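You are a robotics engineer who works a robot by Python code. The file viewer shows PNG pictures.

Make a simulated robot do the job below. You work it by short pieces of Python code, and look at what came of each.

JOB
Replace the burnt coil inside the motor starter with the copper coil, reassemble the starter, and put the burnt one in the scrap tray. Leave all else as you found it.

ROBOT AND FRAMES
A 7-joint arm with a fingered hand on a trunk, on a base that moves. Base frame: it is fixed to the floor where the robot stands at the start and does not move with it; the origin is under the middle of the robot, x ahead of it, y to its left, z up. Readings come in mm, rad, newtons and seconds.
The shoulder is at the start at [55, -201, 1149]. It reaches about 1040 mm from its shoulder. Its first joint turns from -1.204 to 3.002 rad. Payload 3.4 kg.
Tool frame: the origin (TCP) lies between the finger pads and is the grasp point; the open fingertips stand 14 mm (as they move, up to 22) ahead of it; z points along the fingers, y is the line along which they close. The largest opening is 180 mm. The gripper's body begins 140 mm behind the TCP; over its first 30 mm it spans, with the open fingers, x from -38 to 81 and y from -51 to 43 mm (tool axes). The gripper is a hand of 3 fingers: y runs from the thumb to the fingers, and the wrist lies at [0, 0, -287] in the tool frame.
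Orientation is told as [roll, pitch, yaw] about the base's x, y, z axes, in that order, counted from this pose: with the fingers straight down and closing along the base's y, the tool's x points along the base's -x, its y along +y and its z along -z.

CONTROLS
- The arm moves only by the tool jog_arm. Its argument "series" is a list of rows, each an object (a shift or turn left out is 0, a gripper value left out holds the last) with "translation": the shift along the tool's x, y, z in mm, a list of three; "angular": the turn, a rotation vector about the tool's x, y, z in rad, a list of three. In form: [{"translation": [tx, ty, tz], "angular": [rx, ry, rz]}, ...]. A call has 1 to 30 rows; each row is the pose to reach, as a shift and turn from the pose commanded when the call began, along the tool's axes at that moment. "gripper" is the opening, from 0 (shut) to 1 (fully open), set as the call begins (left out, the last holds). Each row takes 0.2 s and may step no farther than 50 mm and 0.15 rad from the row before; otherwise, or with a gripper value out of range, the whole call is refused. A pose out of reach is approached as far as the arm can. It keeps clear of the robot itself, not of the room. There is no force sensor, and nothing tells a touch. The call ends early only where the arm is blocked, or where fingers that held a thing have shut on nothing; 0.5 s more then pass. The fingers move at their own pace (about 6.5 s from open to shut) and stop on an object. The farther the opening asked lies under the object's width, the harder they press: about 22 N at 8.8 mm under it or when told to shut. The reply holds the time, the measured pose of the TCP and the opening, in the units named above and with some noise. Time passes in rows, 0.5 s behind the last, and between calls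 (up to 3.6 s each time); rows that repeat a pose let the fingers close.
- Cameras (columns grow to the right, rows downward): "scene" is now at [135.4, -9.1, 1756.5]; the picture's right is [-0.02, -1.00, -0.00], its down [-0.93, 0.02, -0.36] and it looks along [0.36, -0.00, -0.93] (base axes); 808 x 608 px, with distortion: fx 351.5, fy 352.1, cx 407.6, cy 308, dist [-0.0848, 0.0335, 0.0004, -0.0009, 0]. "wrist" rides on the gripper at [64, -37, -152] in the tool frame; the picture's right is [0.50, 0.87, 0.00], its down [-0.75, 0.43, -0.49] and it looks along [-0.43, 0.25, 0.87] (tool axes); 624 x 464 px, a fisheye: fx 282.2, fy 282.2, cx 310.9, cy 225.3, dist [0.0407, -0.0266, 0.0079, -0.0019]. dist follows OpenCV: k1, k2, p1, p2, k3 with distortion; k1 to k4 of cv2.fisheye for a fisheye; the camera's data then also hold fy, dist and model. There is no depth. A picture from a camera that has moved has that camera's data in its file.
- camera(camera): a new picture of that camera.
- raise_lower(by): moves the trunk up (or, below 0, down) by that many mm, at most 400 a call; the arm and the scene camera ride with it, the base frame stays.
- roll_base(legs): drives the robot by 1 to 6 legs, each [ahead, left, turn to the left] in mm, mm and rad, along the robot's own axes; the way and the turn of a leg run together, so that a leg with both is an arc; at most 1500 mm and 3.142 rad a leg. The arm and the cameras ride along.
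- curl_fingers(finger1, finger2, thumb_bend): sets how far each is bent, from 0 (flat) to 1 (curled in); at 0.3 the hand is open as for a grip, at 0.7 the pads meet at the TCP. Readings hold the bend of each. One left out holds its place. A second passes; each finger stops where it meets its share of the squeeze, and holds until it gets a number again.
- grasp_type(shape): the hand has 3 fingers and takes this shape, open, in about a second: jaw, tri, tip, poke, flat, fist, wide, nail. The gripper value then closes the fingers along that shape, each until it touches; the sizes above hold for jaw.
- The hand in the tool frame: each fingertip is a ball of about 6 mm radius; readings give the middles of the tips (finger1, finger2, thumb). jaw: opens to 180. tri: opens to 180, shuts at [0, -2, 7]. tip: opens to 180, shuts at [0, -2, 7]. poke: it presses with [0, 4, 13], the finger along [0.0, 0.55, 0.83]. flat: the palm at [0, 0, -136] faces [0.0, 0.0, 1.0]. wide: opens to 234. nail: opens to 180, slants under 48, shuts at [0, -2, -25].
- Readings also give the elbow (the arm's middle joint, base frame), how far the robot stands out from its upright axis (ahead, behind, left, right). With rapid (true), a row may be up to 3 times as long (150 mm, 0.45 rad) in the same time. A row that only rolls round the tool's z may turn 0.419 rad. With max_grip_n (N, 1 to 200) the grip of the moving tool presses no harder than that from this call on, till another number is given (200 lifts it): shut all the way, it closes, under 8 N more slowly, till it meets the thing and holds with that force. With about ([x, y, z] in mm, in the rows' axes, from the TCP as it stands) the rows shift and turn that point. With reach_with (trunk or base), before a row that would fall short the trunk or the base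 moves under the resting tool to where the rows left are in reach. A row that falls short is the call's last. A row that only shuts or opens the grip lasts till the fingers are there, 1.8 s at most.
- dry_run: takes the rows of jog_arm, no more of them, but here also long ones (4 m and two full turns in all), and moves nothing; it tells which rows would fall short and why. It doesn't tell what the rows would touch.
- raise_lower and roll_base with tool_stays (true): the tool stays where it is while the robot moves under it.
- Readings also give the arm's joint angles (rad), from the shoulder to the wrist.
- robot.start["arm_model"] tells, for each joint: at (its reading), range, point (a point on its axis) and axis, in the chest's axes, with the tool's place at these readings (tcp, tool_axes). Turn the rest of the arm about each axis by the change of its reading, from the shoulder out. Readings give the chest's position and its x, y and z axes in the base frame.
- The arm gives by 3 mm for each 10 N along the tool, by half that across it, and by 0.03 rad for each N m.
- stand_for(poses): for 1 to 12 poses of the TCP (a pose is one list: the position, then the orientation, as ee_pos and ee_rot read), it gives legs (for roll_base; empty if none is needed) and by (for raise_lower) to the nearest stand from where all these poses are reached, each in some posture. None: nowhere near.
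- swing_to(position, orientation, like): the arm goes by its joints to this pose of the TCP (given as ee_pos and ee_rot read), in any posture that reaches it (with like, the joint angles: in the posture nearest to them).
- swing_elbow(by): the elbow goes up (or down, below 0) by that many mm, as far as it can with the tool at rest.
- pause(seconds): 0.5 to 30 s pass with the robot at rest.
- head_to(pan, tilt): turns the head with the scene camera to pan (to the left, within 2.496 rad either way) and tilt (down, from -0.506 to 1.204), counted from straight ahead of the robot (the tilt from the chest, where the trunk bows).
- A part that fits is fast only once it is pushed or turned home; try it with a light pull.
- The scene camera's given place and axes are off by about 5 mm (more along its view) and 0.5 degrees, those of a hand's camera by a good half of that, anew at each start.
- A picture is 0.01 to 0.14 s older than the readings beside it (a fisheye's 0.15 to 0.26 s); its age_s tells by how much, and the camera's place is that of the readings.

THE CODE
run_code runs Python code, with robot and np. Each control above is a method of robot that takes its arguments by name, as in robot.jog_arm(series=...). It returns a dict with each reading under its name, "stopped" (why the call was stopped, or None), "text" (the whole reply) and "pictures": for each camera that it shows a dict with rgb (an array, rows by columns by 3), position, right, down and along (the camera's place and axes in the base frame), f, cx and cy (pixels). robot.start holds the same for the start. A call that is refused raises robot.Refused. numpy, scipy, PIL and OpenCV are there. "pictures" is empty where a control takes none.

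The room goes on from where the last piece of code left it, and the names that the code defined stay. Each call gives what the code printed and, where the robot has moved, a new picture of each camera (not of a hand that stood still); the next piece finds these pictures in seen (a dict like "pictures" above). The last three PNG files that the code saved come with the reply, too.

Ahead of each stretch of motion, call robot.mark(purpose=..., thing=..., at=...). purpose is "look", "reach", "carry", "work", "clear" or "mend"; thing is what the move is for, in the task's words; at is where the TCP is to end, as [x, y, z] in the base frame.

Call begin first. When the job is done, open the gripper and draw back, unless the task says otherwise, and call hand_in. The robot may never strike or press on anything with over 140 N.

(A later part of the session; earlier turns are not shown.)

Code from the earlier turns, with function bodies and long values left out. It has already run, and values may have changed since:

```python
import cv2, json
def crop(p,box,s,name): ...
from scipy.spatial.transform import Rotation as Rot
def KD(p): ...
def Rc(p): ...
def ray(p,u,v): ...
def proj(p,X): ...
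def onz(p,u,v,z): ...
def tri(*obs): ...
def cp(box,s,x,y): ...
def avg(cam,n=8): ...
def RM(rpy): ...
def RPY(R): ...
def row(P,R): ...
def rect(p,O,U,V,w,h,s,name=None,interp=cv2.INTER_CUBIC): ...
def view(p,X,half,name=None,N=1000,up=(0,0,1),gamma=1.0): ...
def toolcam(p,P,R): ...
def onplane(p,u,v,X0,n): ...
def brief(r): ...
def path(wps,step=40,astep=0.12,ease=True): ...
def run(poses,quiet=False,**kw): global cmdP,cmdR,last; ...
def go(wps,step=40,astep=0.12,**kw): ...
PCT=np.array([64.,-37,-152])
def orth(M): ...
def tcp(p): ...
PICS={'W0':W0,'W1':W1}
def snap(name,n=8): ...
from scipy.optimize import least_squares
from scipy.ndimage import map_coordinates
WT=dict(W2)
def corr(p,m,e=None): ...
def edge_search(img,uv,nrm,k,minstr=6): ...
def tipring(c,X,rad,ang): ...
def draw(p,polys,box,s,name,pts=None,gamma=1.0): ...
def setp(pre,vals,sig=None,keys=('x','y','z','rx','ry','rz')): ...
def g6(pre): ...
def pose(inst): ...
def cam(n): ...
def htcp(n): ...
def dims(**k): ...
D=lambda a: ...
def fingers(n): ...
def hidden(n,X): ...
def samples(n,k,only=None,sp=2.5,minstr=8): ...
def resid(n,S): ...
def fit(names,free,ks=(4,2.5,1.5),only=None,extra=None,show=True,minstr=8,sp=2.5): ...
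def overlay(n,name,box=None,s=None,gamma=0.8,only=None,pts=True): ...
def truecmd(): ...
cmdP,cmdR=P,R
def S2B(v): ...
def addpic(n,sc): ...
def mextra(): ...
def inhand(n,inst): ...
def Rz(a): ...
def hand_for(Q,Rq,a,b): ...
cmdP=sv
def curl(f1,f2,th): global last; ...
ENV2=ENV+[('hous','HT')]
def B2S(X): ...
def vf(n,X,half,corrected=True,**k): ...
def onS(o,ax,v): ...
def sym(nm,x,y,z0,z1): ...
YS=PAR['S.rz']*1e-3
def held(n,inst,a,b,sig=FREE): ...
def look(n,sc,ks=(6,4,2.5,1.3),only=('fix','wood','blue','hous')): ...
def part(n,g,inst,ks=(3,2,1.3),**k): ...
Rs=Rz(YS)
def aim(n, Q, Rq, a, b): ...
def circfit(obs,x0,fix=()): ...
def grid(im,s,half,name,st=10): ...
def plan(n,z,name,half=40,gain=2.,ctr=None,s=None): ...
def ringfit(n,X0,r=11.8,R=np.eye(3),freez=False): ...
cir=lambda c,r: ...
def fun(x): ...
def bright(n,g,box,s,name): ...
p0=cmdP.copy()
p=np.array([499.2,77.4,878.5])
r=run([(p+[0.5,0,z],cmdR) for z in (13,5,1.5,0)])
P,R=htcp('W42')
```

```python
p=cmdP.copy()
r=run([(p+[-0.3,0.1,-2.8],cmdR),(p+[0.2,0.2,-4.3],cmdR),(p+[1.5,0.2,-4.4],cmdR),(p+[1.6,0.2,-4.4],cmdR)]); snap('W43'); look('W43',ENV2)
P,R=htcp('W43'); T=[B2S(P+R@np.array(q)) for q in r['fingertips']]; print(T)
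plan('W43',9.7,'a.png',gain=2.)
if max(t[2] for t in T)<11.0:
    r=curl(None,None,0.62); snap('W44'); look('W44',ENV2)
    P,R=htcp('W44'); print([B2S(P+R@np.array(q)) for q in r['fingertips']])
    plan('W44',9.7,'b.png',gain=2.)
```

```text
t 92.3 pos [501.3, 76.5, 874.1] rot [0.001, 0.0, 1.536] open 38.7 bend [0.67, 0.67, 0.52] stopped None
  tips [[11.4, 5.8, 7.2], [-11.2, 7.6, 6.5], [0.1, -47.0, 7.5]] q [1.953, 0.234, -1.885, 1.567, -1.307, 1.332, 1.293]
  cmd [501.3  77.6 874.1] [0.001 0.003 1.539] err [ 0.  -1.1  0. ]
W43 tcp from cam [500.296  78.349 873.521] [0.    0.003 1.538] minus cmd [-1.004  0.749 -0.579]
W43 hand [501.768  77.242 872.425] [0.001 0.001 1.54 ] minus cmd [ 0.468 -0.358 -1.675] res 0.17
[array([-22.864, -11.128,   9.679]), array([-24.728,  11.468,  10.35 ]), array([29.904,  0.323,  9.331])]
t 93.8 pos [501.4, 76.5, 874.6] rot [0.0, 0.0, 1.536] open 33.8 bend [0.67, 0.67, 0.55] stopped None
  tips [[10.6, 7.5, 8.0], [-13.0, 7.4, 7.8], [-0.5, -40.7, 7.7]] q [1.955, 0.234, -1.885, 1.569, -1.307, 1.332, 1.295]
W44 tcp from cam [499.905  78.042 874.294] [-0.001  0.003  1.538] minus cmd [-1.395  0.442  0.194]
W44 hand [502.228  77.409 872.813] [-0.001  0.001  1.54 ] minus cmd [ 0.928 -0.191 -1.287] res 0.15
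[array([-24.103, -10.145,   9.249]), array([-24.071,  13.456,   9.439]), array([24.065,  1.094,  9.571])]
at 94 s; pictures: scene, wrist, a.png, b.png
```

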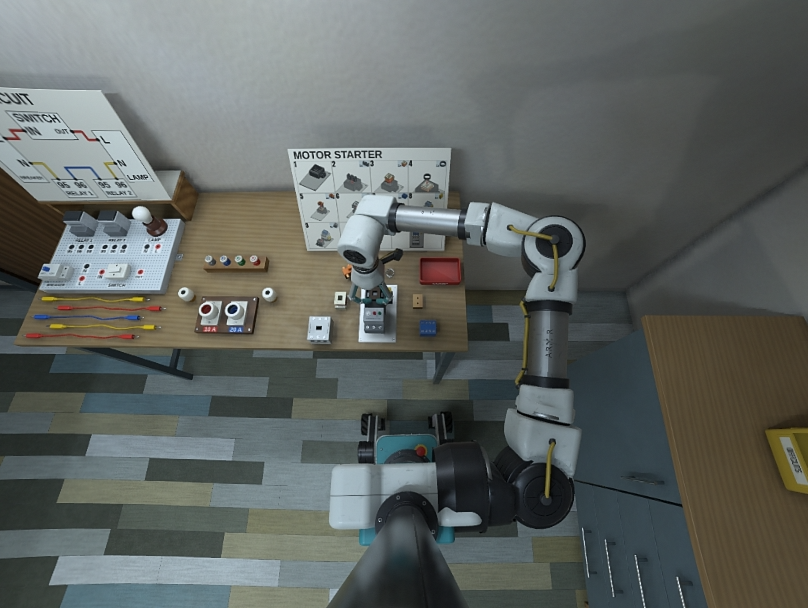

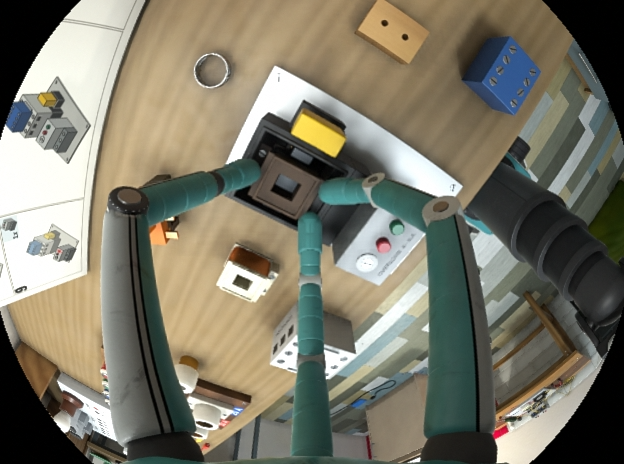

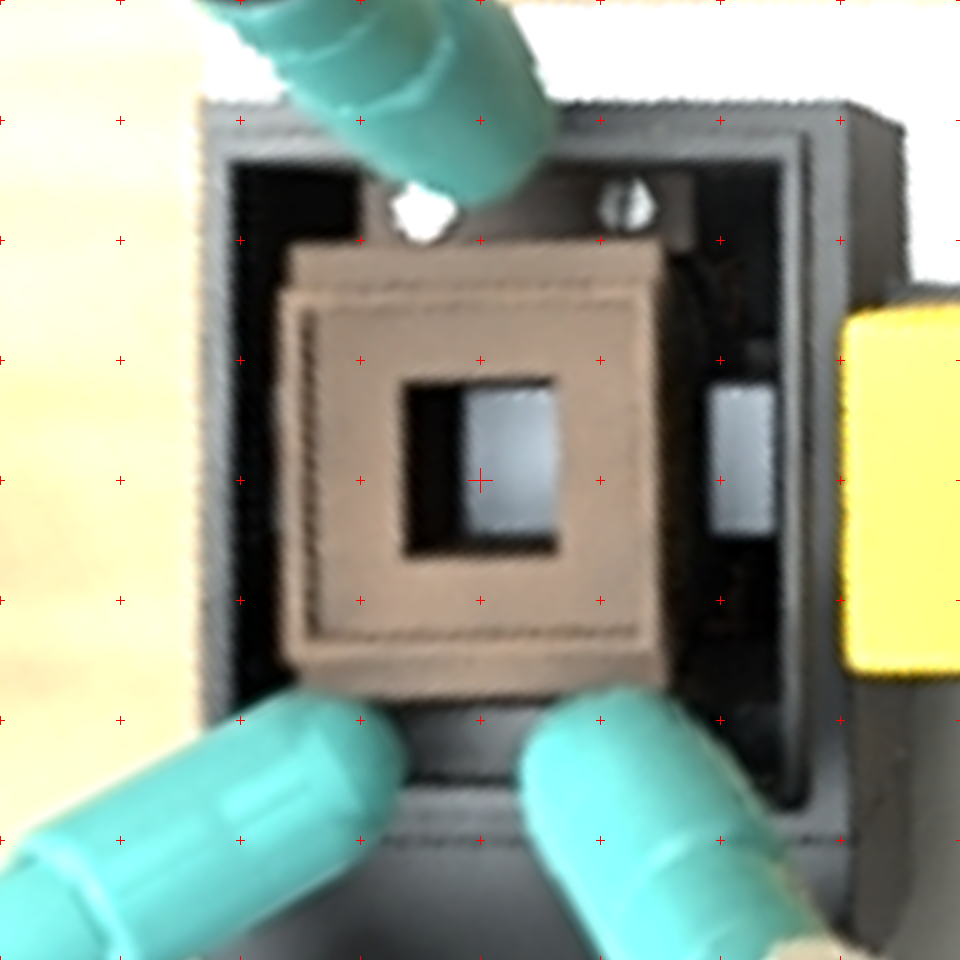

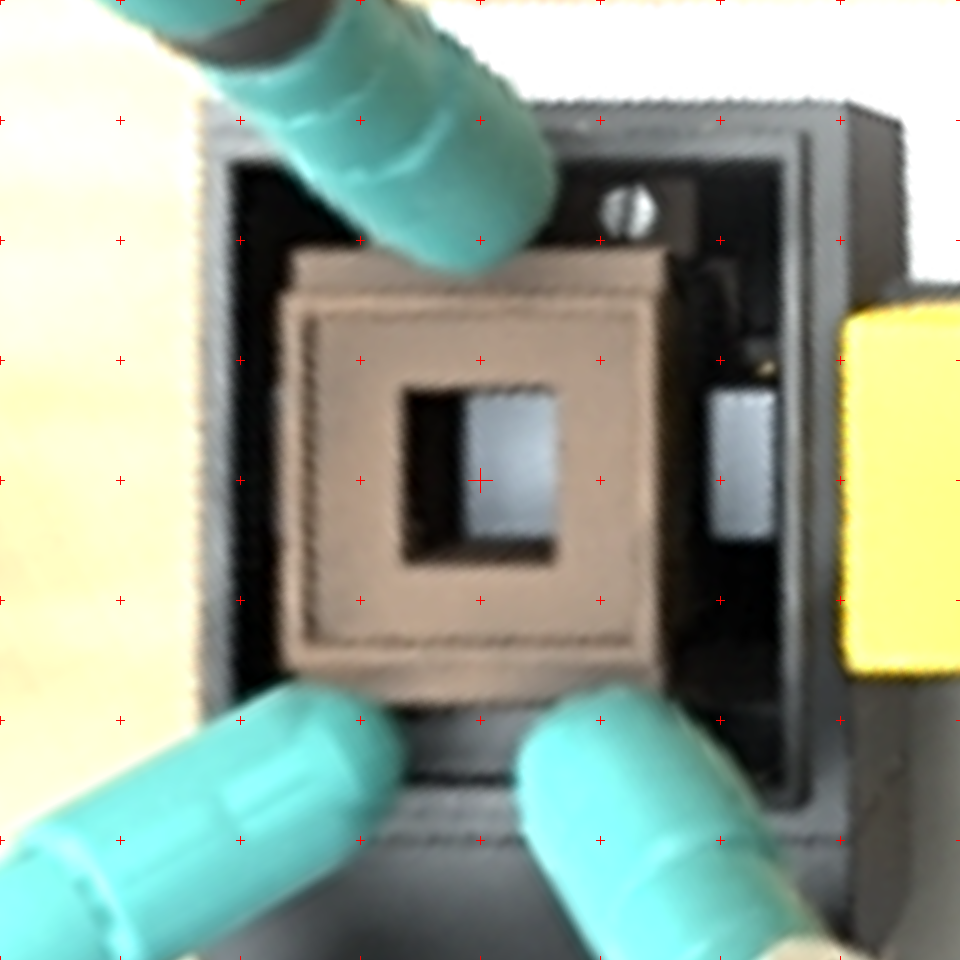

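```python
p0=cmdP.copy()
robot.mark(purpose='work',thing='burnt coil, lifted out of the motor starter',at=(p0+[0,0,42]).round().tolist())
r=run([(p0+[0,0,z],cmdR) for z in (0.6,2,4,7,11,16,23,32,42)]); snap('W45'); look('W45',ENV2)
bright('W45',1.7,(215,110,375,260),7,'a.png')
```

```text
t 96.2 pos [500.9, 78.0, 916.0] rot [0.002, 0.002, 1.539] open 28.3 bend [0.67, 0.67, 0.57] stopped None
  tips [[12.2, 6.7, 6.5], [-11.0, 5.7, 8.1], [0.0, -36.2, 6.7]] q [2.004, 0.243, -1.843, 1.56, -1.26, 1.391, 1.281]
  cmd [501.3  77.6 916.1] [0.001 0.003 1.539] err [-0.4  0.4 -0.1]
W45 tcp from cam [500.847  78.787 915.769] [-0.001  0.002  1.539] minus cmd [-0.453  1.187 -0.331]
W45 hand [501.541  77.535 914.35 ] [-0.001  0.001  1.54 ] minus cmd [ 0.241 -0.065 -1.75 ] res 0.15
at 96 s; pictures: scene, wrist, a.png
```

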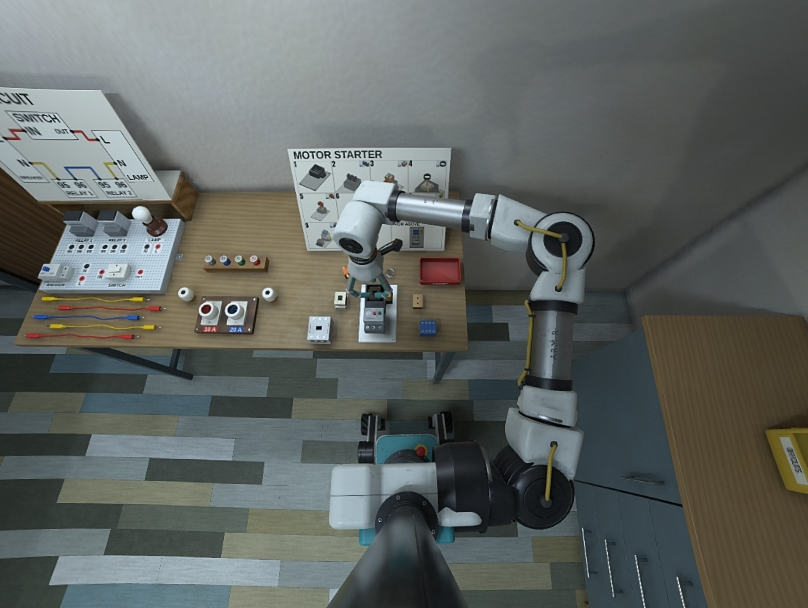

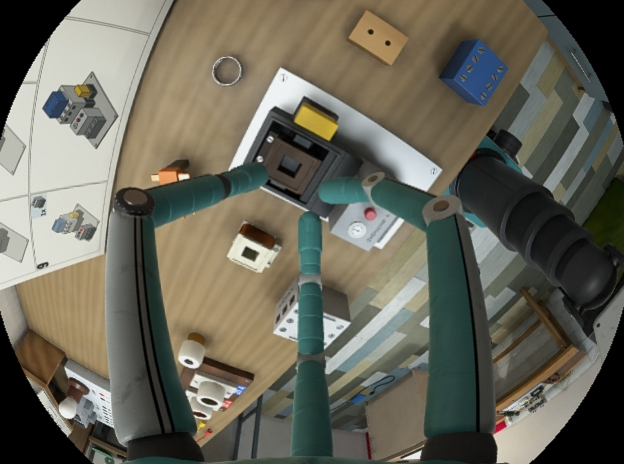

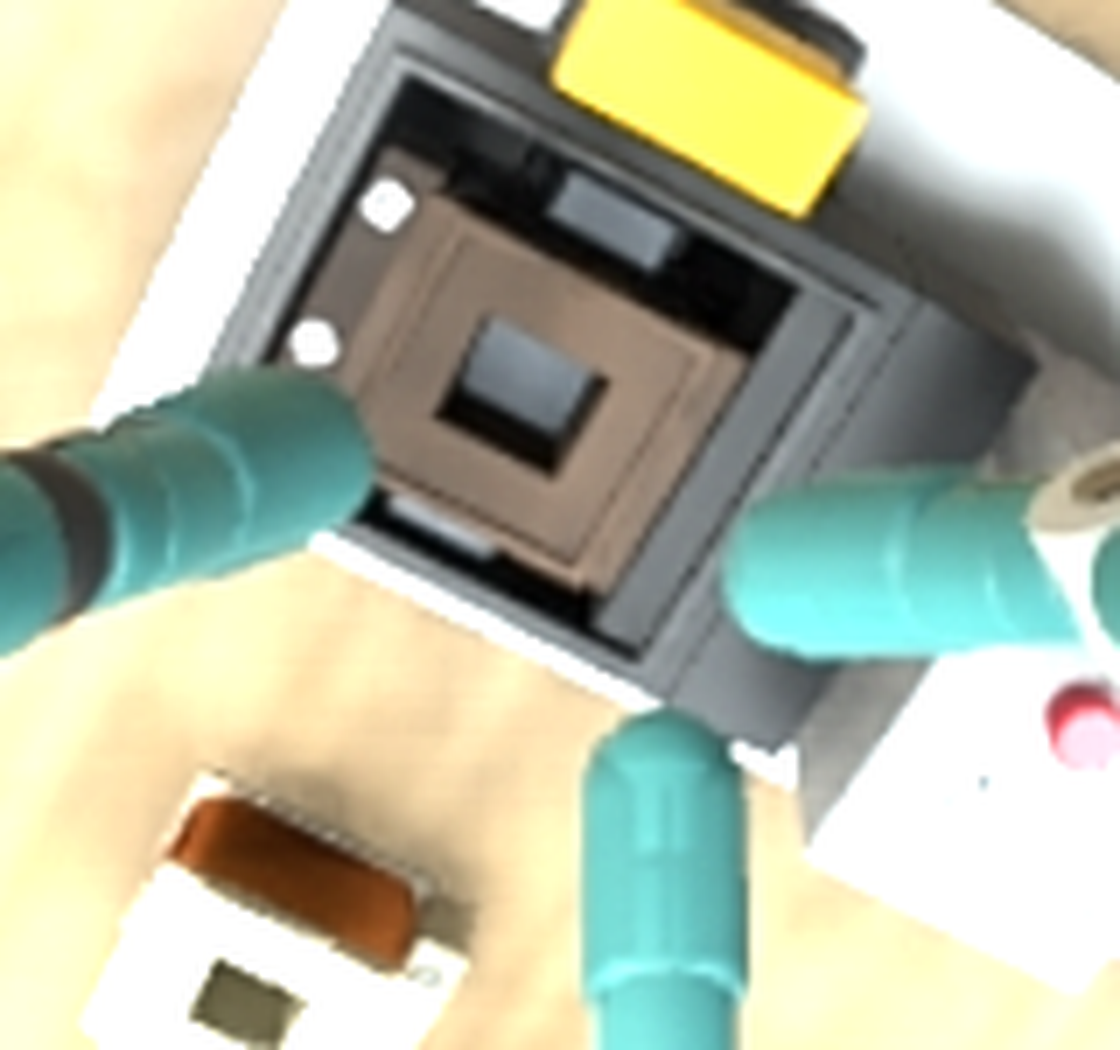

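```python
TP=['W1','W8','W33','W2','W7','W32','W21','W45','W16']
def fmodel(x,t):
    t=np.array(t,float); r=np.hypot(*t[:2]); i=0 if t[0]>3 else (1 if t[0]<-3 else 2)
    u=np.array([[.866,.5,0],[-.866,.5,0],[0,-1,0]][i]); z=np.array([0,0,1.])
    ph=x[3]+x[4]*(r-44)/50; back=u*np.sin(ph)-z*np.cos(ph); out=u*np.cos(ph)+z*np.sin(ph)
    s=np.linspace(0,12,13); rad=x[5]+x[6]*(1-(1-s/12)**2)
    return u*r+z*7+back*x[7]+out*x[8]+s[:,None]*back,rad
def tcam(x): return corr(WT,np.r_[x[:3],g6('m')[3:]])
def sdist(x,t,dirs):
    C,rad=fmodel(x,t); v=C-(PCT+x[:3]); d=np.linalg.norm(v[None]-(dirs@v.T)[...,None]*dirs[:,None],axis=2)-rad
    return d.min(1),d.argmin(1)
x=np.array([-1.2,1.2,0.4,0.55,-0.45,5.8,1.6,0,0]); x0=x.copy(); OBS=[]
for n in TP:
    im=cv2.resize(PICS[n]['rgb'],None,fx=4,fy=4,interpolation=cv2.INTER_CUBIC).astype(float); tl=(im[...,1]+im[...,2])/2-im[...,0]
    for t in PICS[n]['r']['fingertips']:
        C,rad=fmodel(x,t); uv=proj(tcam(x),C); c0=uv[1]; d0=uv[0]-uv[-1]; a0=np.arctan2(d0[1],d0[0]); pts=[]
        for a_ in a0+np.linspace(-2.0,2.0,31):
            d=np.array([np.cos(a_),np.sin(a_)]); ss=np.arange(4,22,0.25); q=c0+ss[:,None]*d
            v=map_coordinates(tl,[q[:,1]*4+1.5,q[:,0]*4+1.5],order=1); g=v[:-4]-v[4:]; i=g.argmax()
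            if g[i]>9 and v[min(i+10,len(v)-1)]<12: pts.append(c0+ss[i+2]*d)
        if len(pts)>8: OBS.append((n,t,np.array(pts),np.array([ray(tcam(x),*q)[1] for q in pts])))
def fun(y):
    out=[]
    for k,(n,t,pts,dirs) in enumerate(OBS):
        t=np.array(t); t=t*(1+y[9+k]/np.hypot(*t[:2])); out.append(sdist(y,t,dirs)[0]/0.5)
    return np.r_[np.concatenate(out),y[9:]/0.6,(y[:9]-x0)/[2,2,3,.2,.2,1,1,1.5,1.5]]
s=least_squares(fun,np.r_[x,np.zeros(len(OBS))],loss='soft_l1'); xf=s.x[:9]
print(xf,np.sqrt(np.diag(np.linalg.inv(s.jac.T@s.jac)))[:9],np.median(abs(s.fun))*0.5)
for n in ['W24','W28','W38','W40','W44']:
    P,R=htcp(n); o=[]
    for t in PICS[n]['r']['fingertips']:
        C,rad=fmodel(xf,t); C=C+[0,0,t[2]-7]-xf[:3]+g6('m')[:3]; Cs=np.array([B2S(P+R@c_) for c_ in C]); o.append((Cs[0].round(1),(Cs[:,2]-rad).min().round(1)))
    print(n,o)
```

```text
[-3.486  2.792  5.823  0.465 -0.564  6.814  0.999  2.358 -2.226] [0.603 0.346 1.091 0.025 0.034 0.1   0.131 0.619 0.646] 0.16381999059565322
W24 [(array([-10.2, -19.2,  24.9]), np.float64(18.1)), (array([-9.5, 15. , 25.3]), np.float64(18.5)), (array([17. , -1.3, 26.5]), np.float64(19.7))]
W28 [(array([ -8.2, -16.7,  28.6]), np.float64(21.8)), (array([-8.5, 13.1, 28.3]), np.float64(21.5)), (array([17.2, -1.8, 28.1]), np.float64(21.3))]
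W38 [(array([-22. ,  -9.5,  21.9]), np.float64(15.1)), (array([-23.5,   9.8,  21.1]), np.float64(14.3)), (array([18.4, -1. , 22. ]), np.float64(15.1))]
W40 [(array([-23.9, -13.3,  19.5]), np.float64(12.7)), (array([-23.6,  10.1,  18.3]), np.float64(11.5)), (array([20.8, -1.2, 20.7]), np.float64(13.8))]
W44 [(array([-21.6, -13.2,  17.9]), np.float64(11.1)), (array([-22.7,  11.3,  18.1]), np.float64(11.2)), (array([24.8, -1.7, 18.1]), np.float64(11.3))]
at 96 s; pictures: none, as the robot has not moved
```

```python
robot.mark(purpose='mend',thing='burnt coil, gripped anew lower after it slipped',at=[501,78,871])
r=curl(0.67,0.67,0.53)
p=np.array([499.3,77.6,870.8])
r=run([(p+[0,0,z],cmdR) for z in (30,15,7,3.5,1.5)]+[(p+[0.8,0,0.3],cmdR),(p+[1.6,0,0],cmdR)],max_grip_n=15); snap('W46'); look('W46',ENV2)
P,R=htcp('W46'); T=[B2S(P+R@np.array(q)) for q in r['fingertips']]; print(T)
plan('W46',9.7,'a.png',gain=2.)
```

```text
t 97.1 pos [500.8, 78.2, 916.2] rot [0.0, 0.003, 1.54] open 37.6 bend [0.67, 0.67, 0.53] stopped None
  tips [[12.2, 6.7, 6.5], [-11.0, 5.7, 8.1], [-0.2, -45.4, 6.7]] q [2.005, 0.243, -1.843, 1.56, -1.26, 1.393, 1.281]
t 99.1 pos [499.1, 78.3, 873.9] rot [0.003, 0.001, 1.54] open 38.2 bend [0.67, 0.67, 0.53] stopped None
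  tips [[10.9, 7.3, 6.4], [-11.5, 6.8, 7.0], [-0.2, -45.4, 6.7]] q [1.957, 0.232, -1.892, 1.567, -1.299, 1.326, 1.292]
  cmd [500.9  77.6 870.8] [0.001 0.003 1.539] err [-1.8  0.7  3.1]
W46 tcp from cam [499.395  77.493 873.033] [0.003 0.003 1.538] minus cmd [-1.505 -0.107  2.233]
W46 hand [500.203  77.188 873.289] [ 0.003 -0.     1.54 ] minus cmd [-0.697 -0.412  2.489] res 0.15
[array([-25.939, -10.727,  11.339]), array([-25.506,  11.675,  10.747]), array([26.727,  0.525, 10.903])]
at 99 s; pictures: scene, wrist, a.png
```

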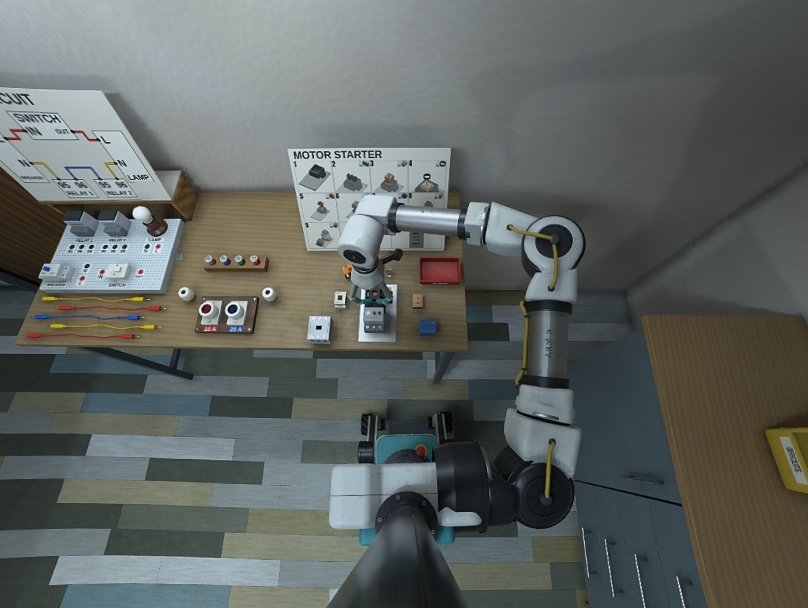

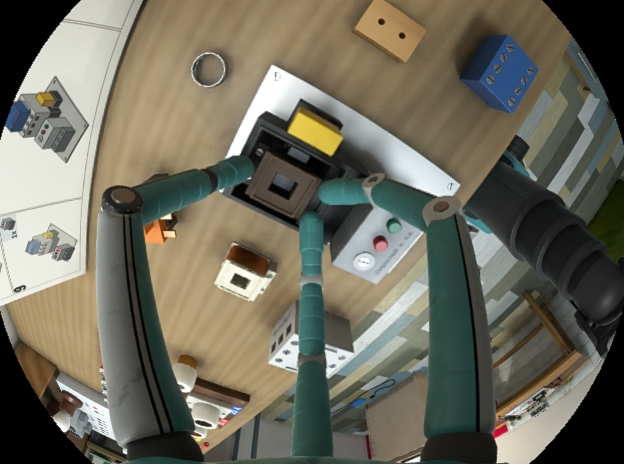

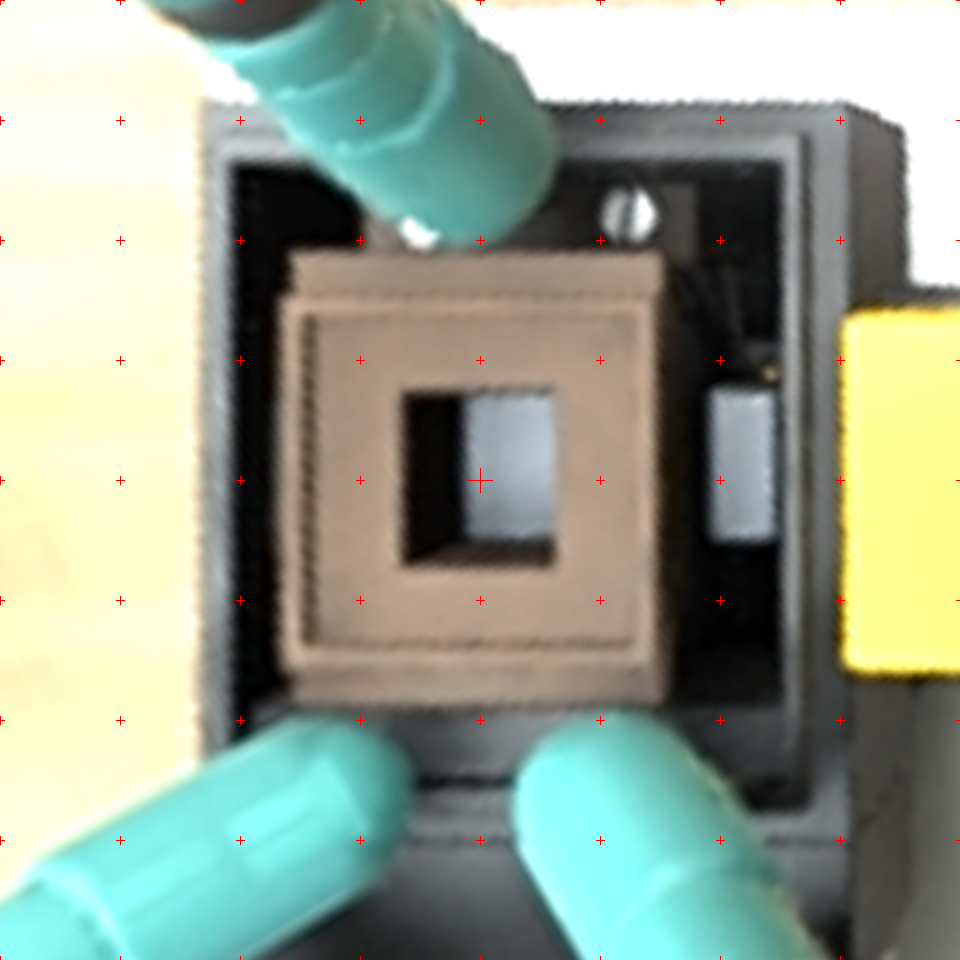

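```python
p=np.array([501.6,77.6,873.4])
r=run([(p+[-0.4,0,-0.8],cmdR),(p,cmdR)],quiet=True)
r=curl(None,None,0.64); snap('W47'); look('W47',ENV2)
P,R=htcp('W47'); print([B2S(P+R@np.array(q)) for q in r['fingertips']])
plan('W47',9.7,'a.png',gain=2.)
r=run([(p+[0.3,0,z],cmdR) for z in (0.3,0.8,1.6,2.8,4)]); snap('W48'); look('W48',ENV2)
P,R=htcp('W48'); print([B2S(P+R@np.array(q)) for q in r['fingertips']])
bright('W47',1.7,(215,110,375,260),7,'b.png'); bright('W48',1.7,(215,110,375,260),7,'c.png')
```

```text
t 101.6 pos [503.0, 76.8, 874.5] rot [-0.002, 0.002, 1.538] open 32.2 bend [0.67, 0.68, 0.56] stopped None
  tips [[11.6, 6.6, 6.8], [-12.2, 5.4, 5.7], [0.5, -39.9, 8.8]] q [1.96, 0.234, -1.892, 1.571, -1.302, 1.325, 1.295]
W47 tcp from cam [500.875  77.169 873.872] [-0.002  0.001  1.537] minus cmd [-0.725 -0.431  0.472]
W47 hand [501.875  77.452 873.766] [-0.002 -0.001  1.539] minus cmd [ 0.275 -0.148  0.366] res 0.15
[array([-23.554, -11.097,  11.38 ]), array([-22.41 ,  12.705,  12.503]), array([22.923,  0.11 ,  9.468])]
t 103.2 pos [502.5, 76.8, 878.3] rot [-0.003, 0.003, 1.536] open 29.9 bend [0.66, 0.67, 0.59] stopped None
  tips [[10.3, 12.4, 8.7], [-9.7, 9.5, 7.7], [0.6, -32.4, 8.4]] q [1.965, 0.232, -1.887, 1.567, -1.299, 1.332, 1.292]
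  cmd [501.9  77.6 877.4] [0.001 0.003 1.539] err [ 0.6 -0.8  0.9]
W48 tcp from cam [500.956  78.372 879.809] [-0.004  0.001  1.538] minus cmd [-0.944  0.772  2.409]
W48 hand [502.392  77.62  877.978] [-0.004 -0.     1.539] minus cmd [0.492 0.02  0.578] res 0.15
[array([-28.819,  -9.634,  13.662]), array([-25.978,  10.374,  14.679]), array([15.953,  0.19 , 14.138])]
at 103 s; pictures: scene, wrist, a.png, b.png, c.png
```

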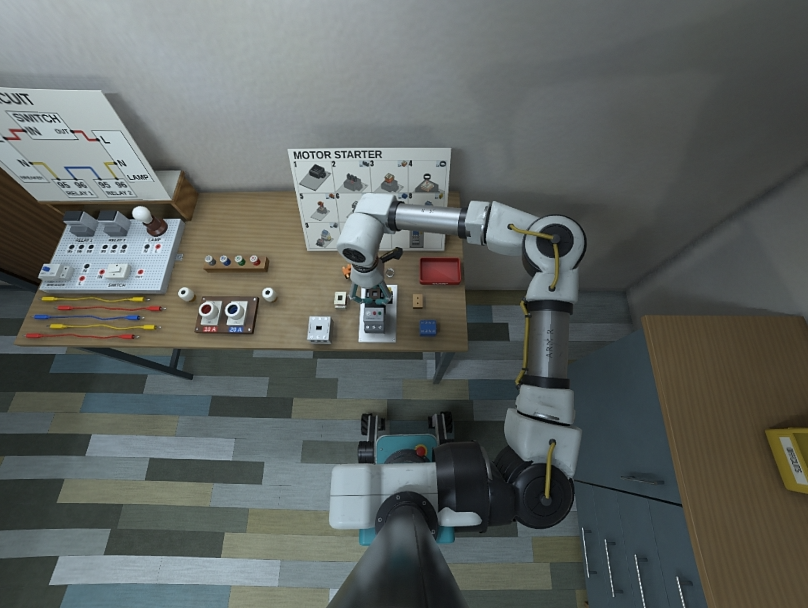

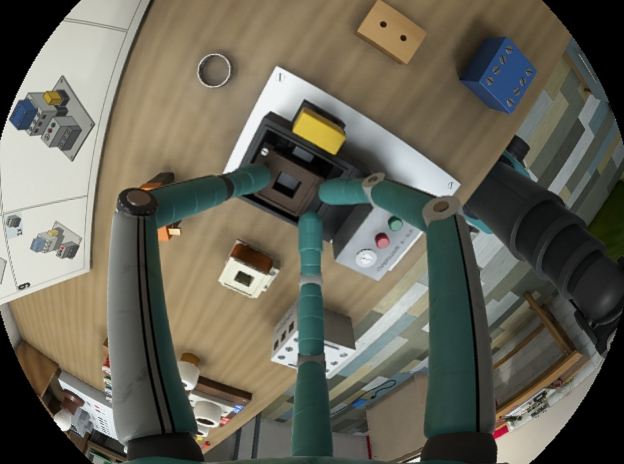

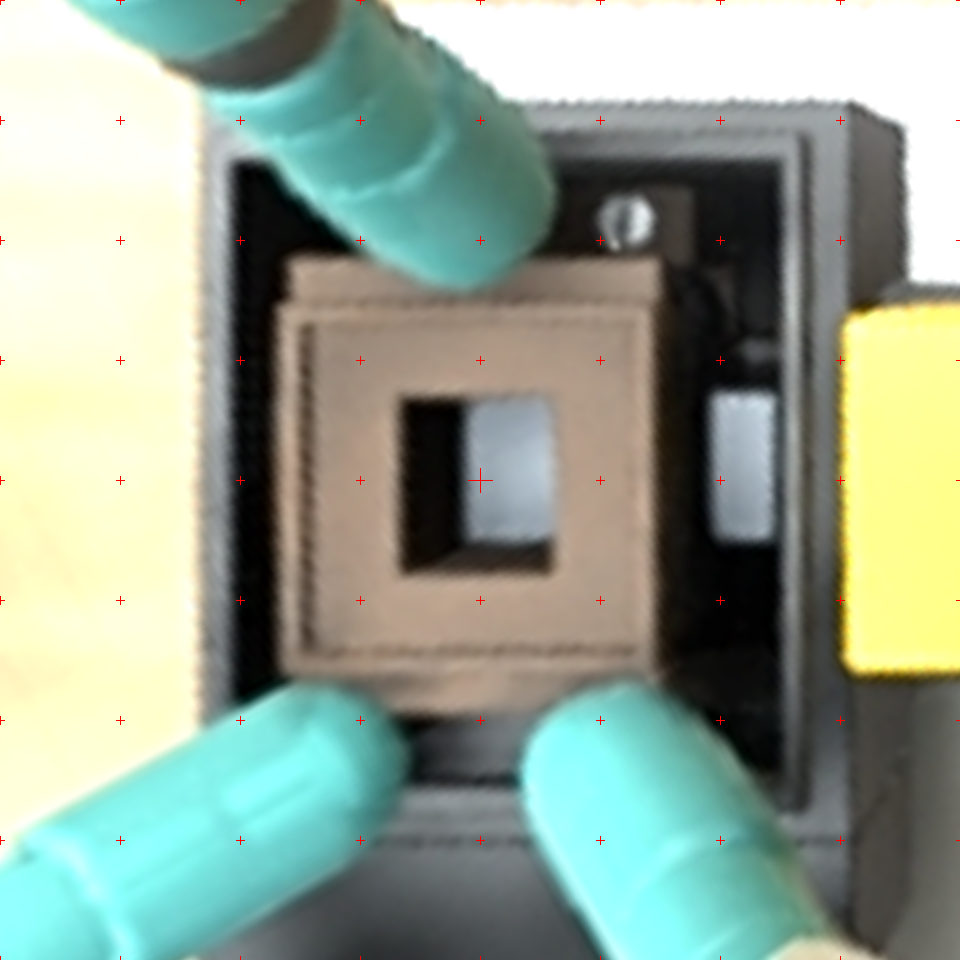

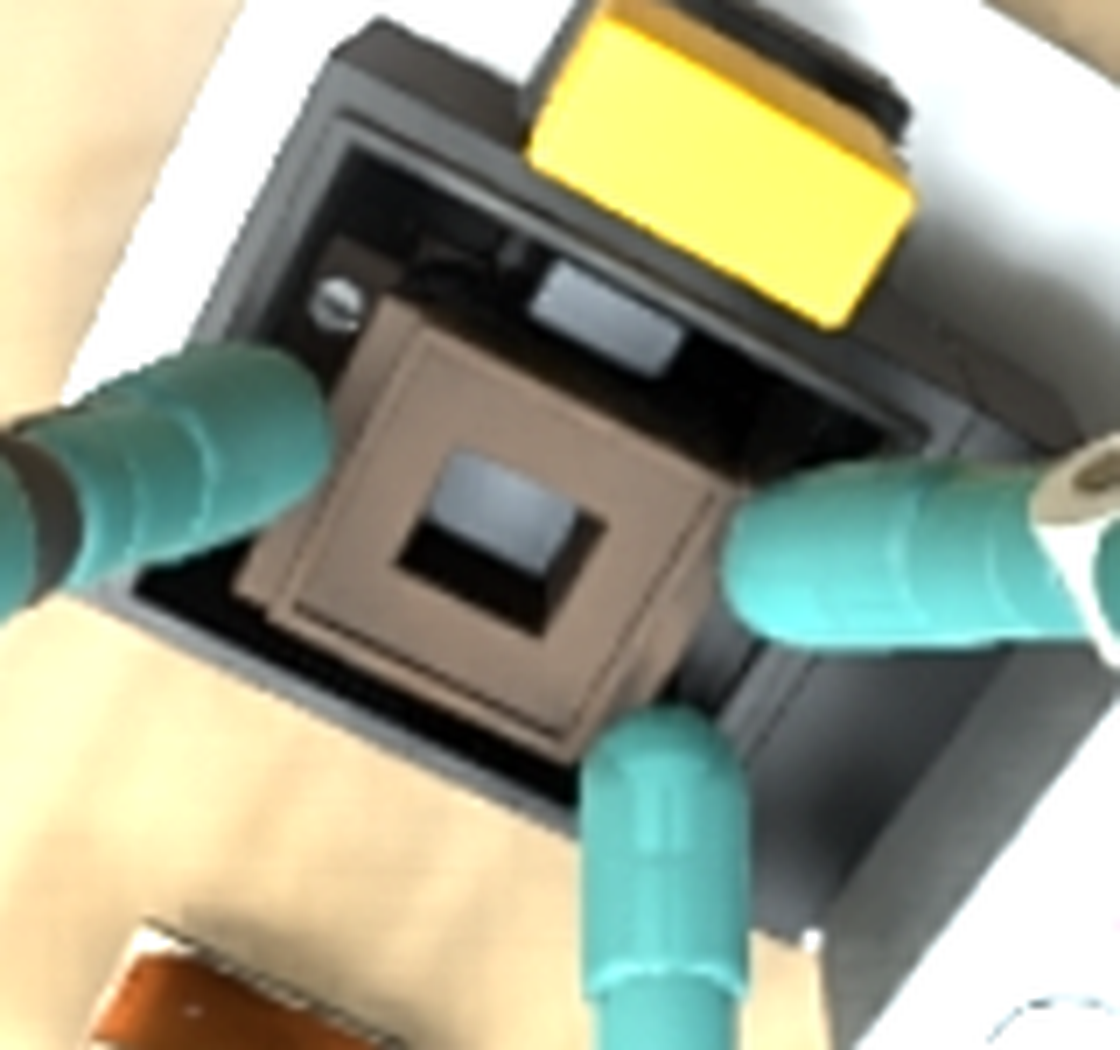

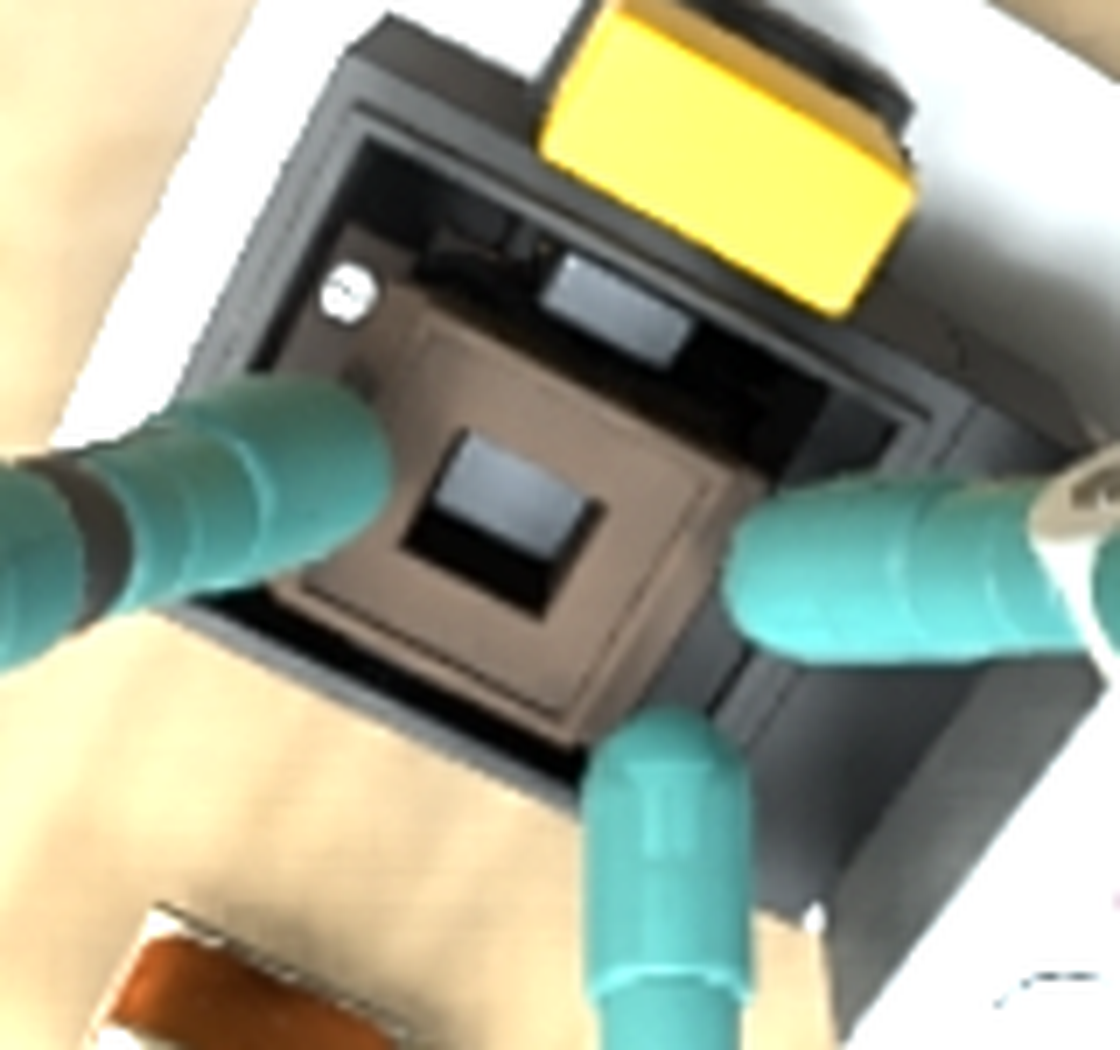

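```python
snap('W49'); look('W49',ENV2); bright('W49',1.7,(215,110,375,260),7,'a.png')
p=dict(cam('W31')); p['rgb']=np.clip(p['rgb']*2.,0,255).astype(np.uint8)
rect(p,S2B((19,35,35)),Rs@[0,-1,0],(0,0,-1),70,45,14,'b.png')
R180=RM((0,0,YS+np.pi))
print(robot.dry_run(series=[row(cmdP+[0,0,35],cmdR),row(S2B((0,-15,55)),RM((0,0,2.4))),row(S2B((0,-15,55)),R180),row(S2B((0,-15,18)),R180)])['text'])
```

```text
W49 tcp from cam [500.956  78.372 879.809] [-0.004  0.001  1.538] minus cmd [-0.944  0.772  2.409]
W49 hand [502.389  77.623 877.976] [-0.004 -0.     1.54 ] minus cmd [0.489 0.023 0.576] res 0.15
every row is in reach
fingertips at the last pose, as now bent (base frame): [[528.0, 49.0, 865.0], [509.0, 53.0, 866.0], [520.0, 93.0, 865.0]]
at 103 s; pictures: scene, wrist, a.png, b.png
```

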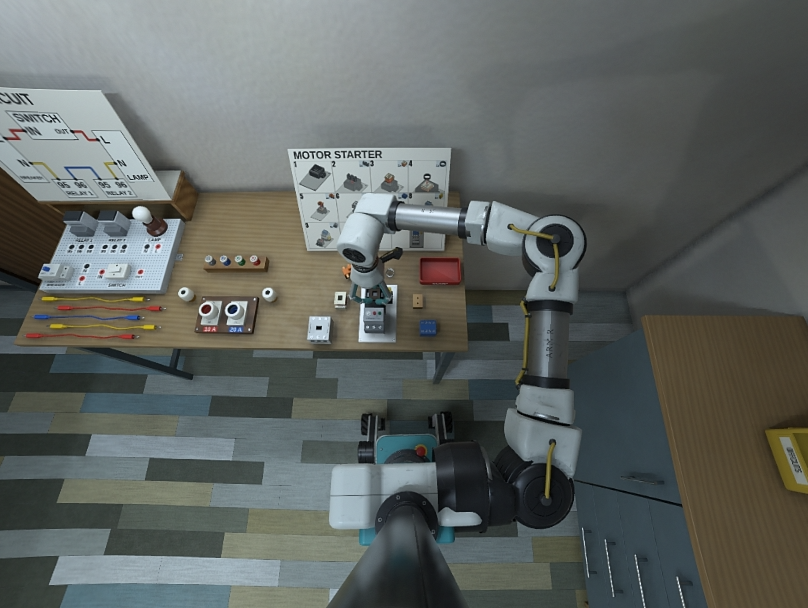

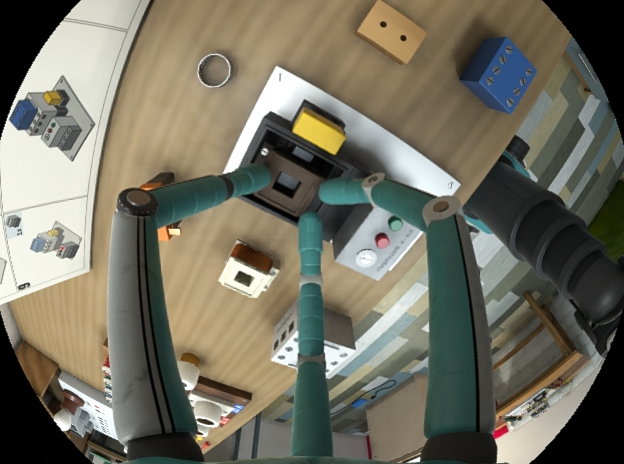

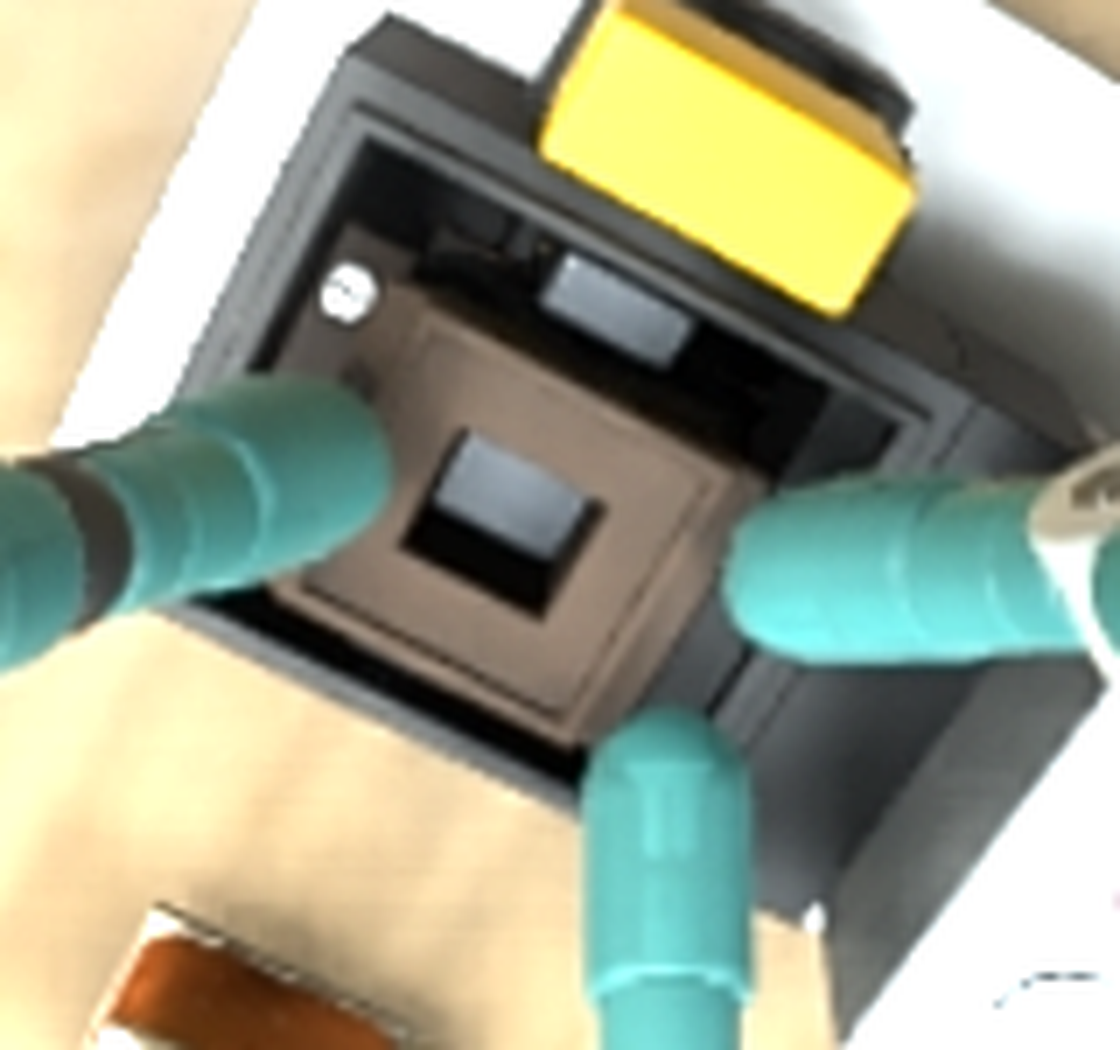

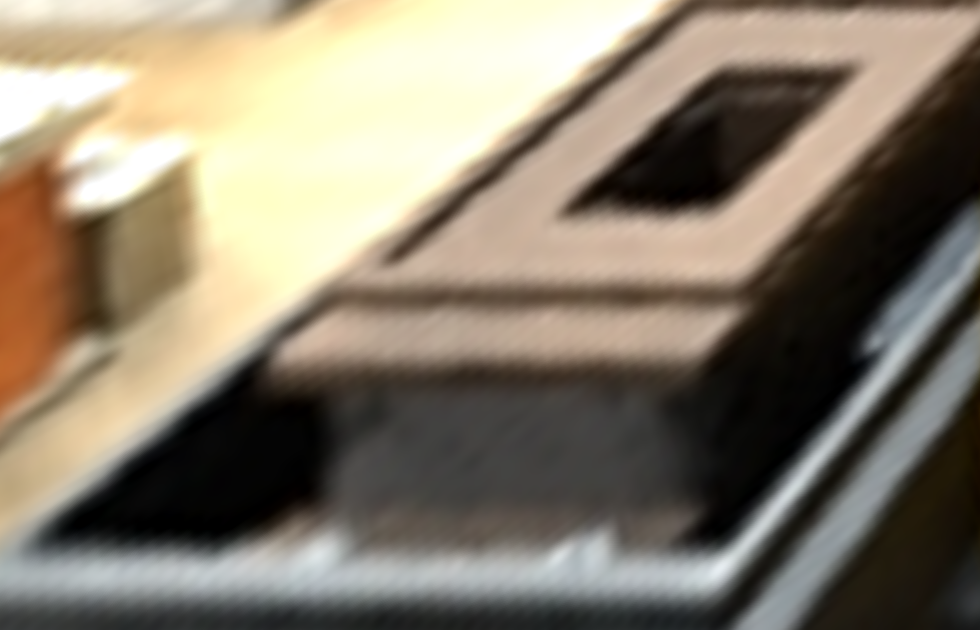

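```python
RK=Rs@Rot.from_euler('x',-0.035).as_matrix()@RM((0,0,np.pi))
gk=S2B((0.1,-15.0,17.0))
robot.mark(purpose='mend',thing='burnt coil, gripped anew across its long sides',at=gk.round().tolist())
r=curl(0.665,0.665,0.558)
ps=[(cmdP+[0,0,z],cmdR) for z in (4,14)]
sv=cmdP; cmdP=ps[-1][0]
ps+=path([(cmdP+[2,-1,12],RM((0,0,1.75))),(gk+[0,0,28],Rz(-0.15)@RK),(gk+[0,0,18],RK)],step=12,astep=0.135)+[(gk+[0,0,z],RK) for z in (12,8.5,7.5)]; cmdP=sv
r=run(ps,max_grip_n=8); snap('W50'); look('W50',ENV2)
def tipsS(n):
    P,R=htcp(n); T=np.array([B2S(P+R@np.array(q)) for q in PICS[n]['r']['fingertips']]); print('TCP in S',B2S(P),'tips',T.round(1).tolist()); return T
tipsS('W50'); plan('W50',9.1,'a.png',gain=2.)
```

```text
t 104.3 pos [502.0, 78.1, 877.6] rot [0.0, 0.002, 1.537] open 35.4 bend [0.66, 0.66, 0.55] stopped None
  tips [[12.5, 7.7, 7.6], [-12.7, 8.1, 6.9], [0.5, -41.0, 7.1]] q [1.963, 0.232, -1.888, 1.567, -1.297, 1.332, 1.29]
t 108.3 pos [517.8, 60.5, 879.2] rot [0.03, -0.001, 3.105] open 34.6 bend [0.66, 0.66, 0.55] stopped None
  tips [[12.5, 7.7, 7.6], [-12.7, 8.1, 6.9], [-0.4, -40.5, 7.4]] q [1.88, 0.264, -1.782, 1.522, -1.386, 1.454, -0.305]
  cmd [518.428  61.366 880.065] [0.035 0.    3.107] err [-0.628 -0.866 -0.865]
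W50 tcp from cam [517.393  62.111 880.292] [ 0.03  -0.002  3.102] minus cmd [-1.034  0.745  0.227]
W50 hand [519.254  62.052 879.877] [ 0.031 -0.002  3.103] minus cmd [ 0.827  0.686 -0.187] res 0.14
TCP in S [  0.903 -14.286  24.313] tips [[13.4, -22.3, 16.9], [-11.8, -22.5, 17.7], [0.6, 26.0, 15.7]]
at 108 s; pictures: scene, wrist, a.png
```

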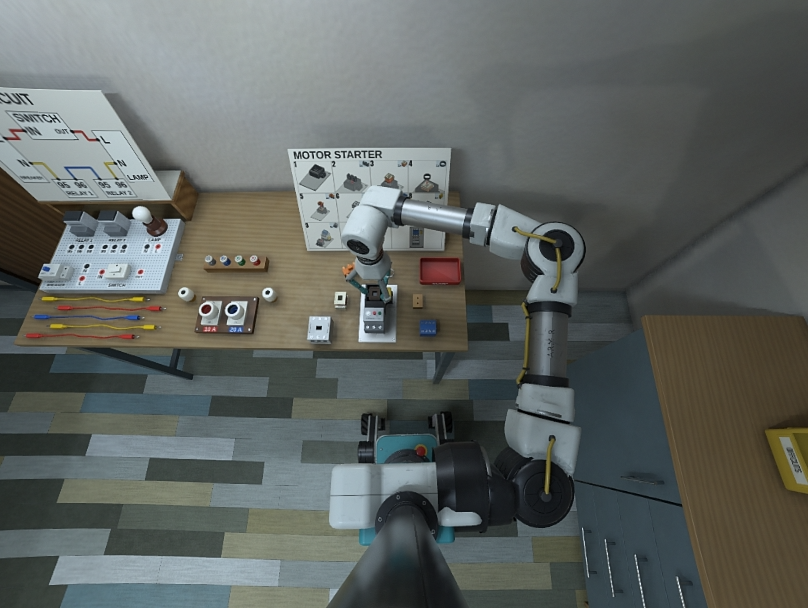

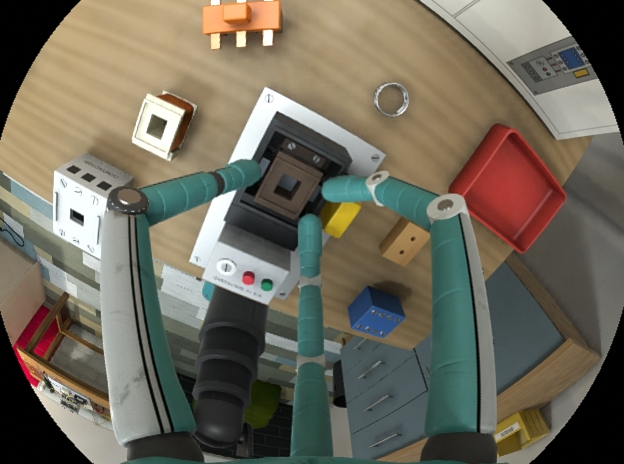

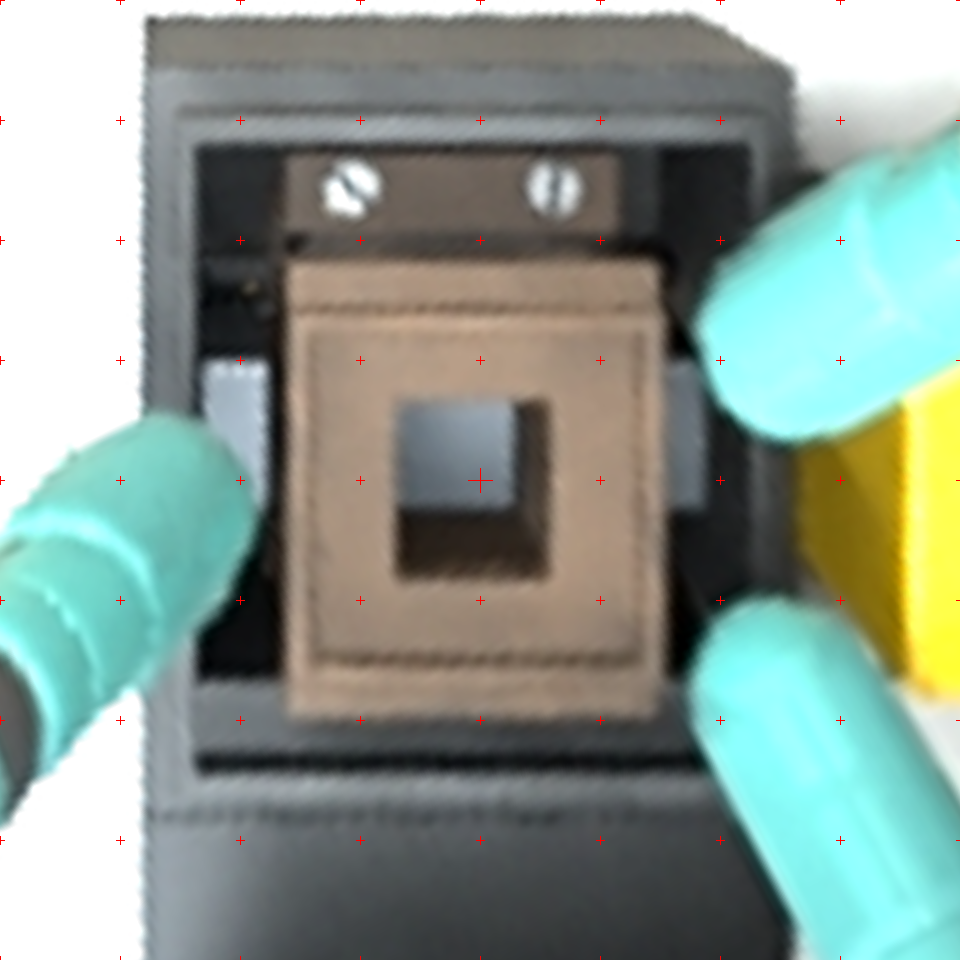

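```python
r=curl(None,None,0.567)
p=cmdP+[-1.3,-0.2,0]
r=run([(p-[0,0,z],cmdR) for z in (3,6,7.8,8.6)]); snap('W51'); look('W51',ENV2); tipsS('W51'); plan('W51',9.1,'a.png',gain=2.)
```

```text
t 109.1 pos [517.9, 60.4, 879.2] rot [0.028, -0.002, 3.1] open 33.0 bend [0.66, 0.66, 0.56] stopped None
  tips [[12.5, 7.7, 7.6], [-12.7, 8.1, 6.9], [0.2, -37.9, 7.0]] q [1.88, 0.264, -1.782, 1.524, -1.386, 1.454, -0.305]
t 110.6 pos [516.6, 62.0, 874.1] rot [0.024, -0.002, 3.104] open 31.3 bend [0.66, 0.66, 0.57] stopped None
  tips [[13.6, 7.9, 7.6], [-13.8, 7.9, 7.2], [0.6, -35.9, 8.1]] q [1.869, 0.264, -1.784, 1.527, -1.393, 1.44, -0.302]
  cmd [517.128  61.166 871.465] [0.035 0.    3.107] err [-0.528  0.834  2.635]
W51 tcp from cam [515.519  63.269 874.893] [ 0.022 -0.002  3.104] minus cmd [-1.608  2.103  3.428]
W51 hand [517.728  63.016 873.262] [ 0.025 -0.002  3.104] minus cmd [0.6   1.85  1.797] res 0.15
TCP in S [ -0.656 -13.375  17.697] tips [[12.9, -21.5, 10.3], [-14.5, -21.4, 10.7], [0.0, 22.3, 8.7]]
at 111 s; pictures: scene, wrist, a.png
```

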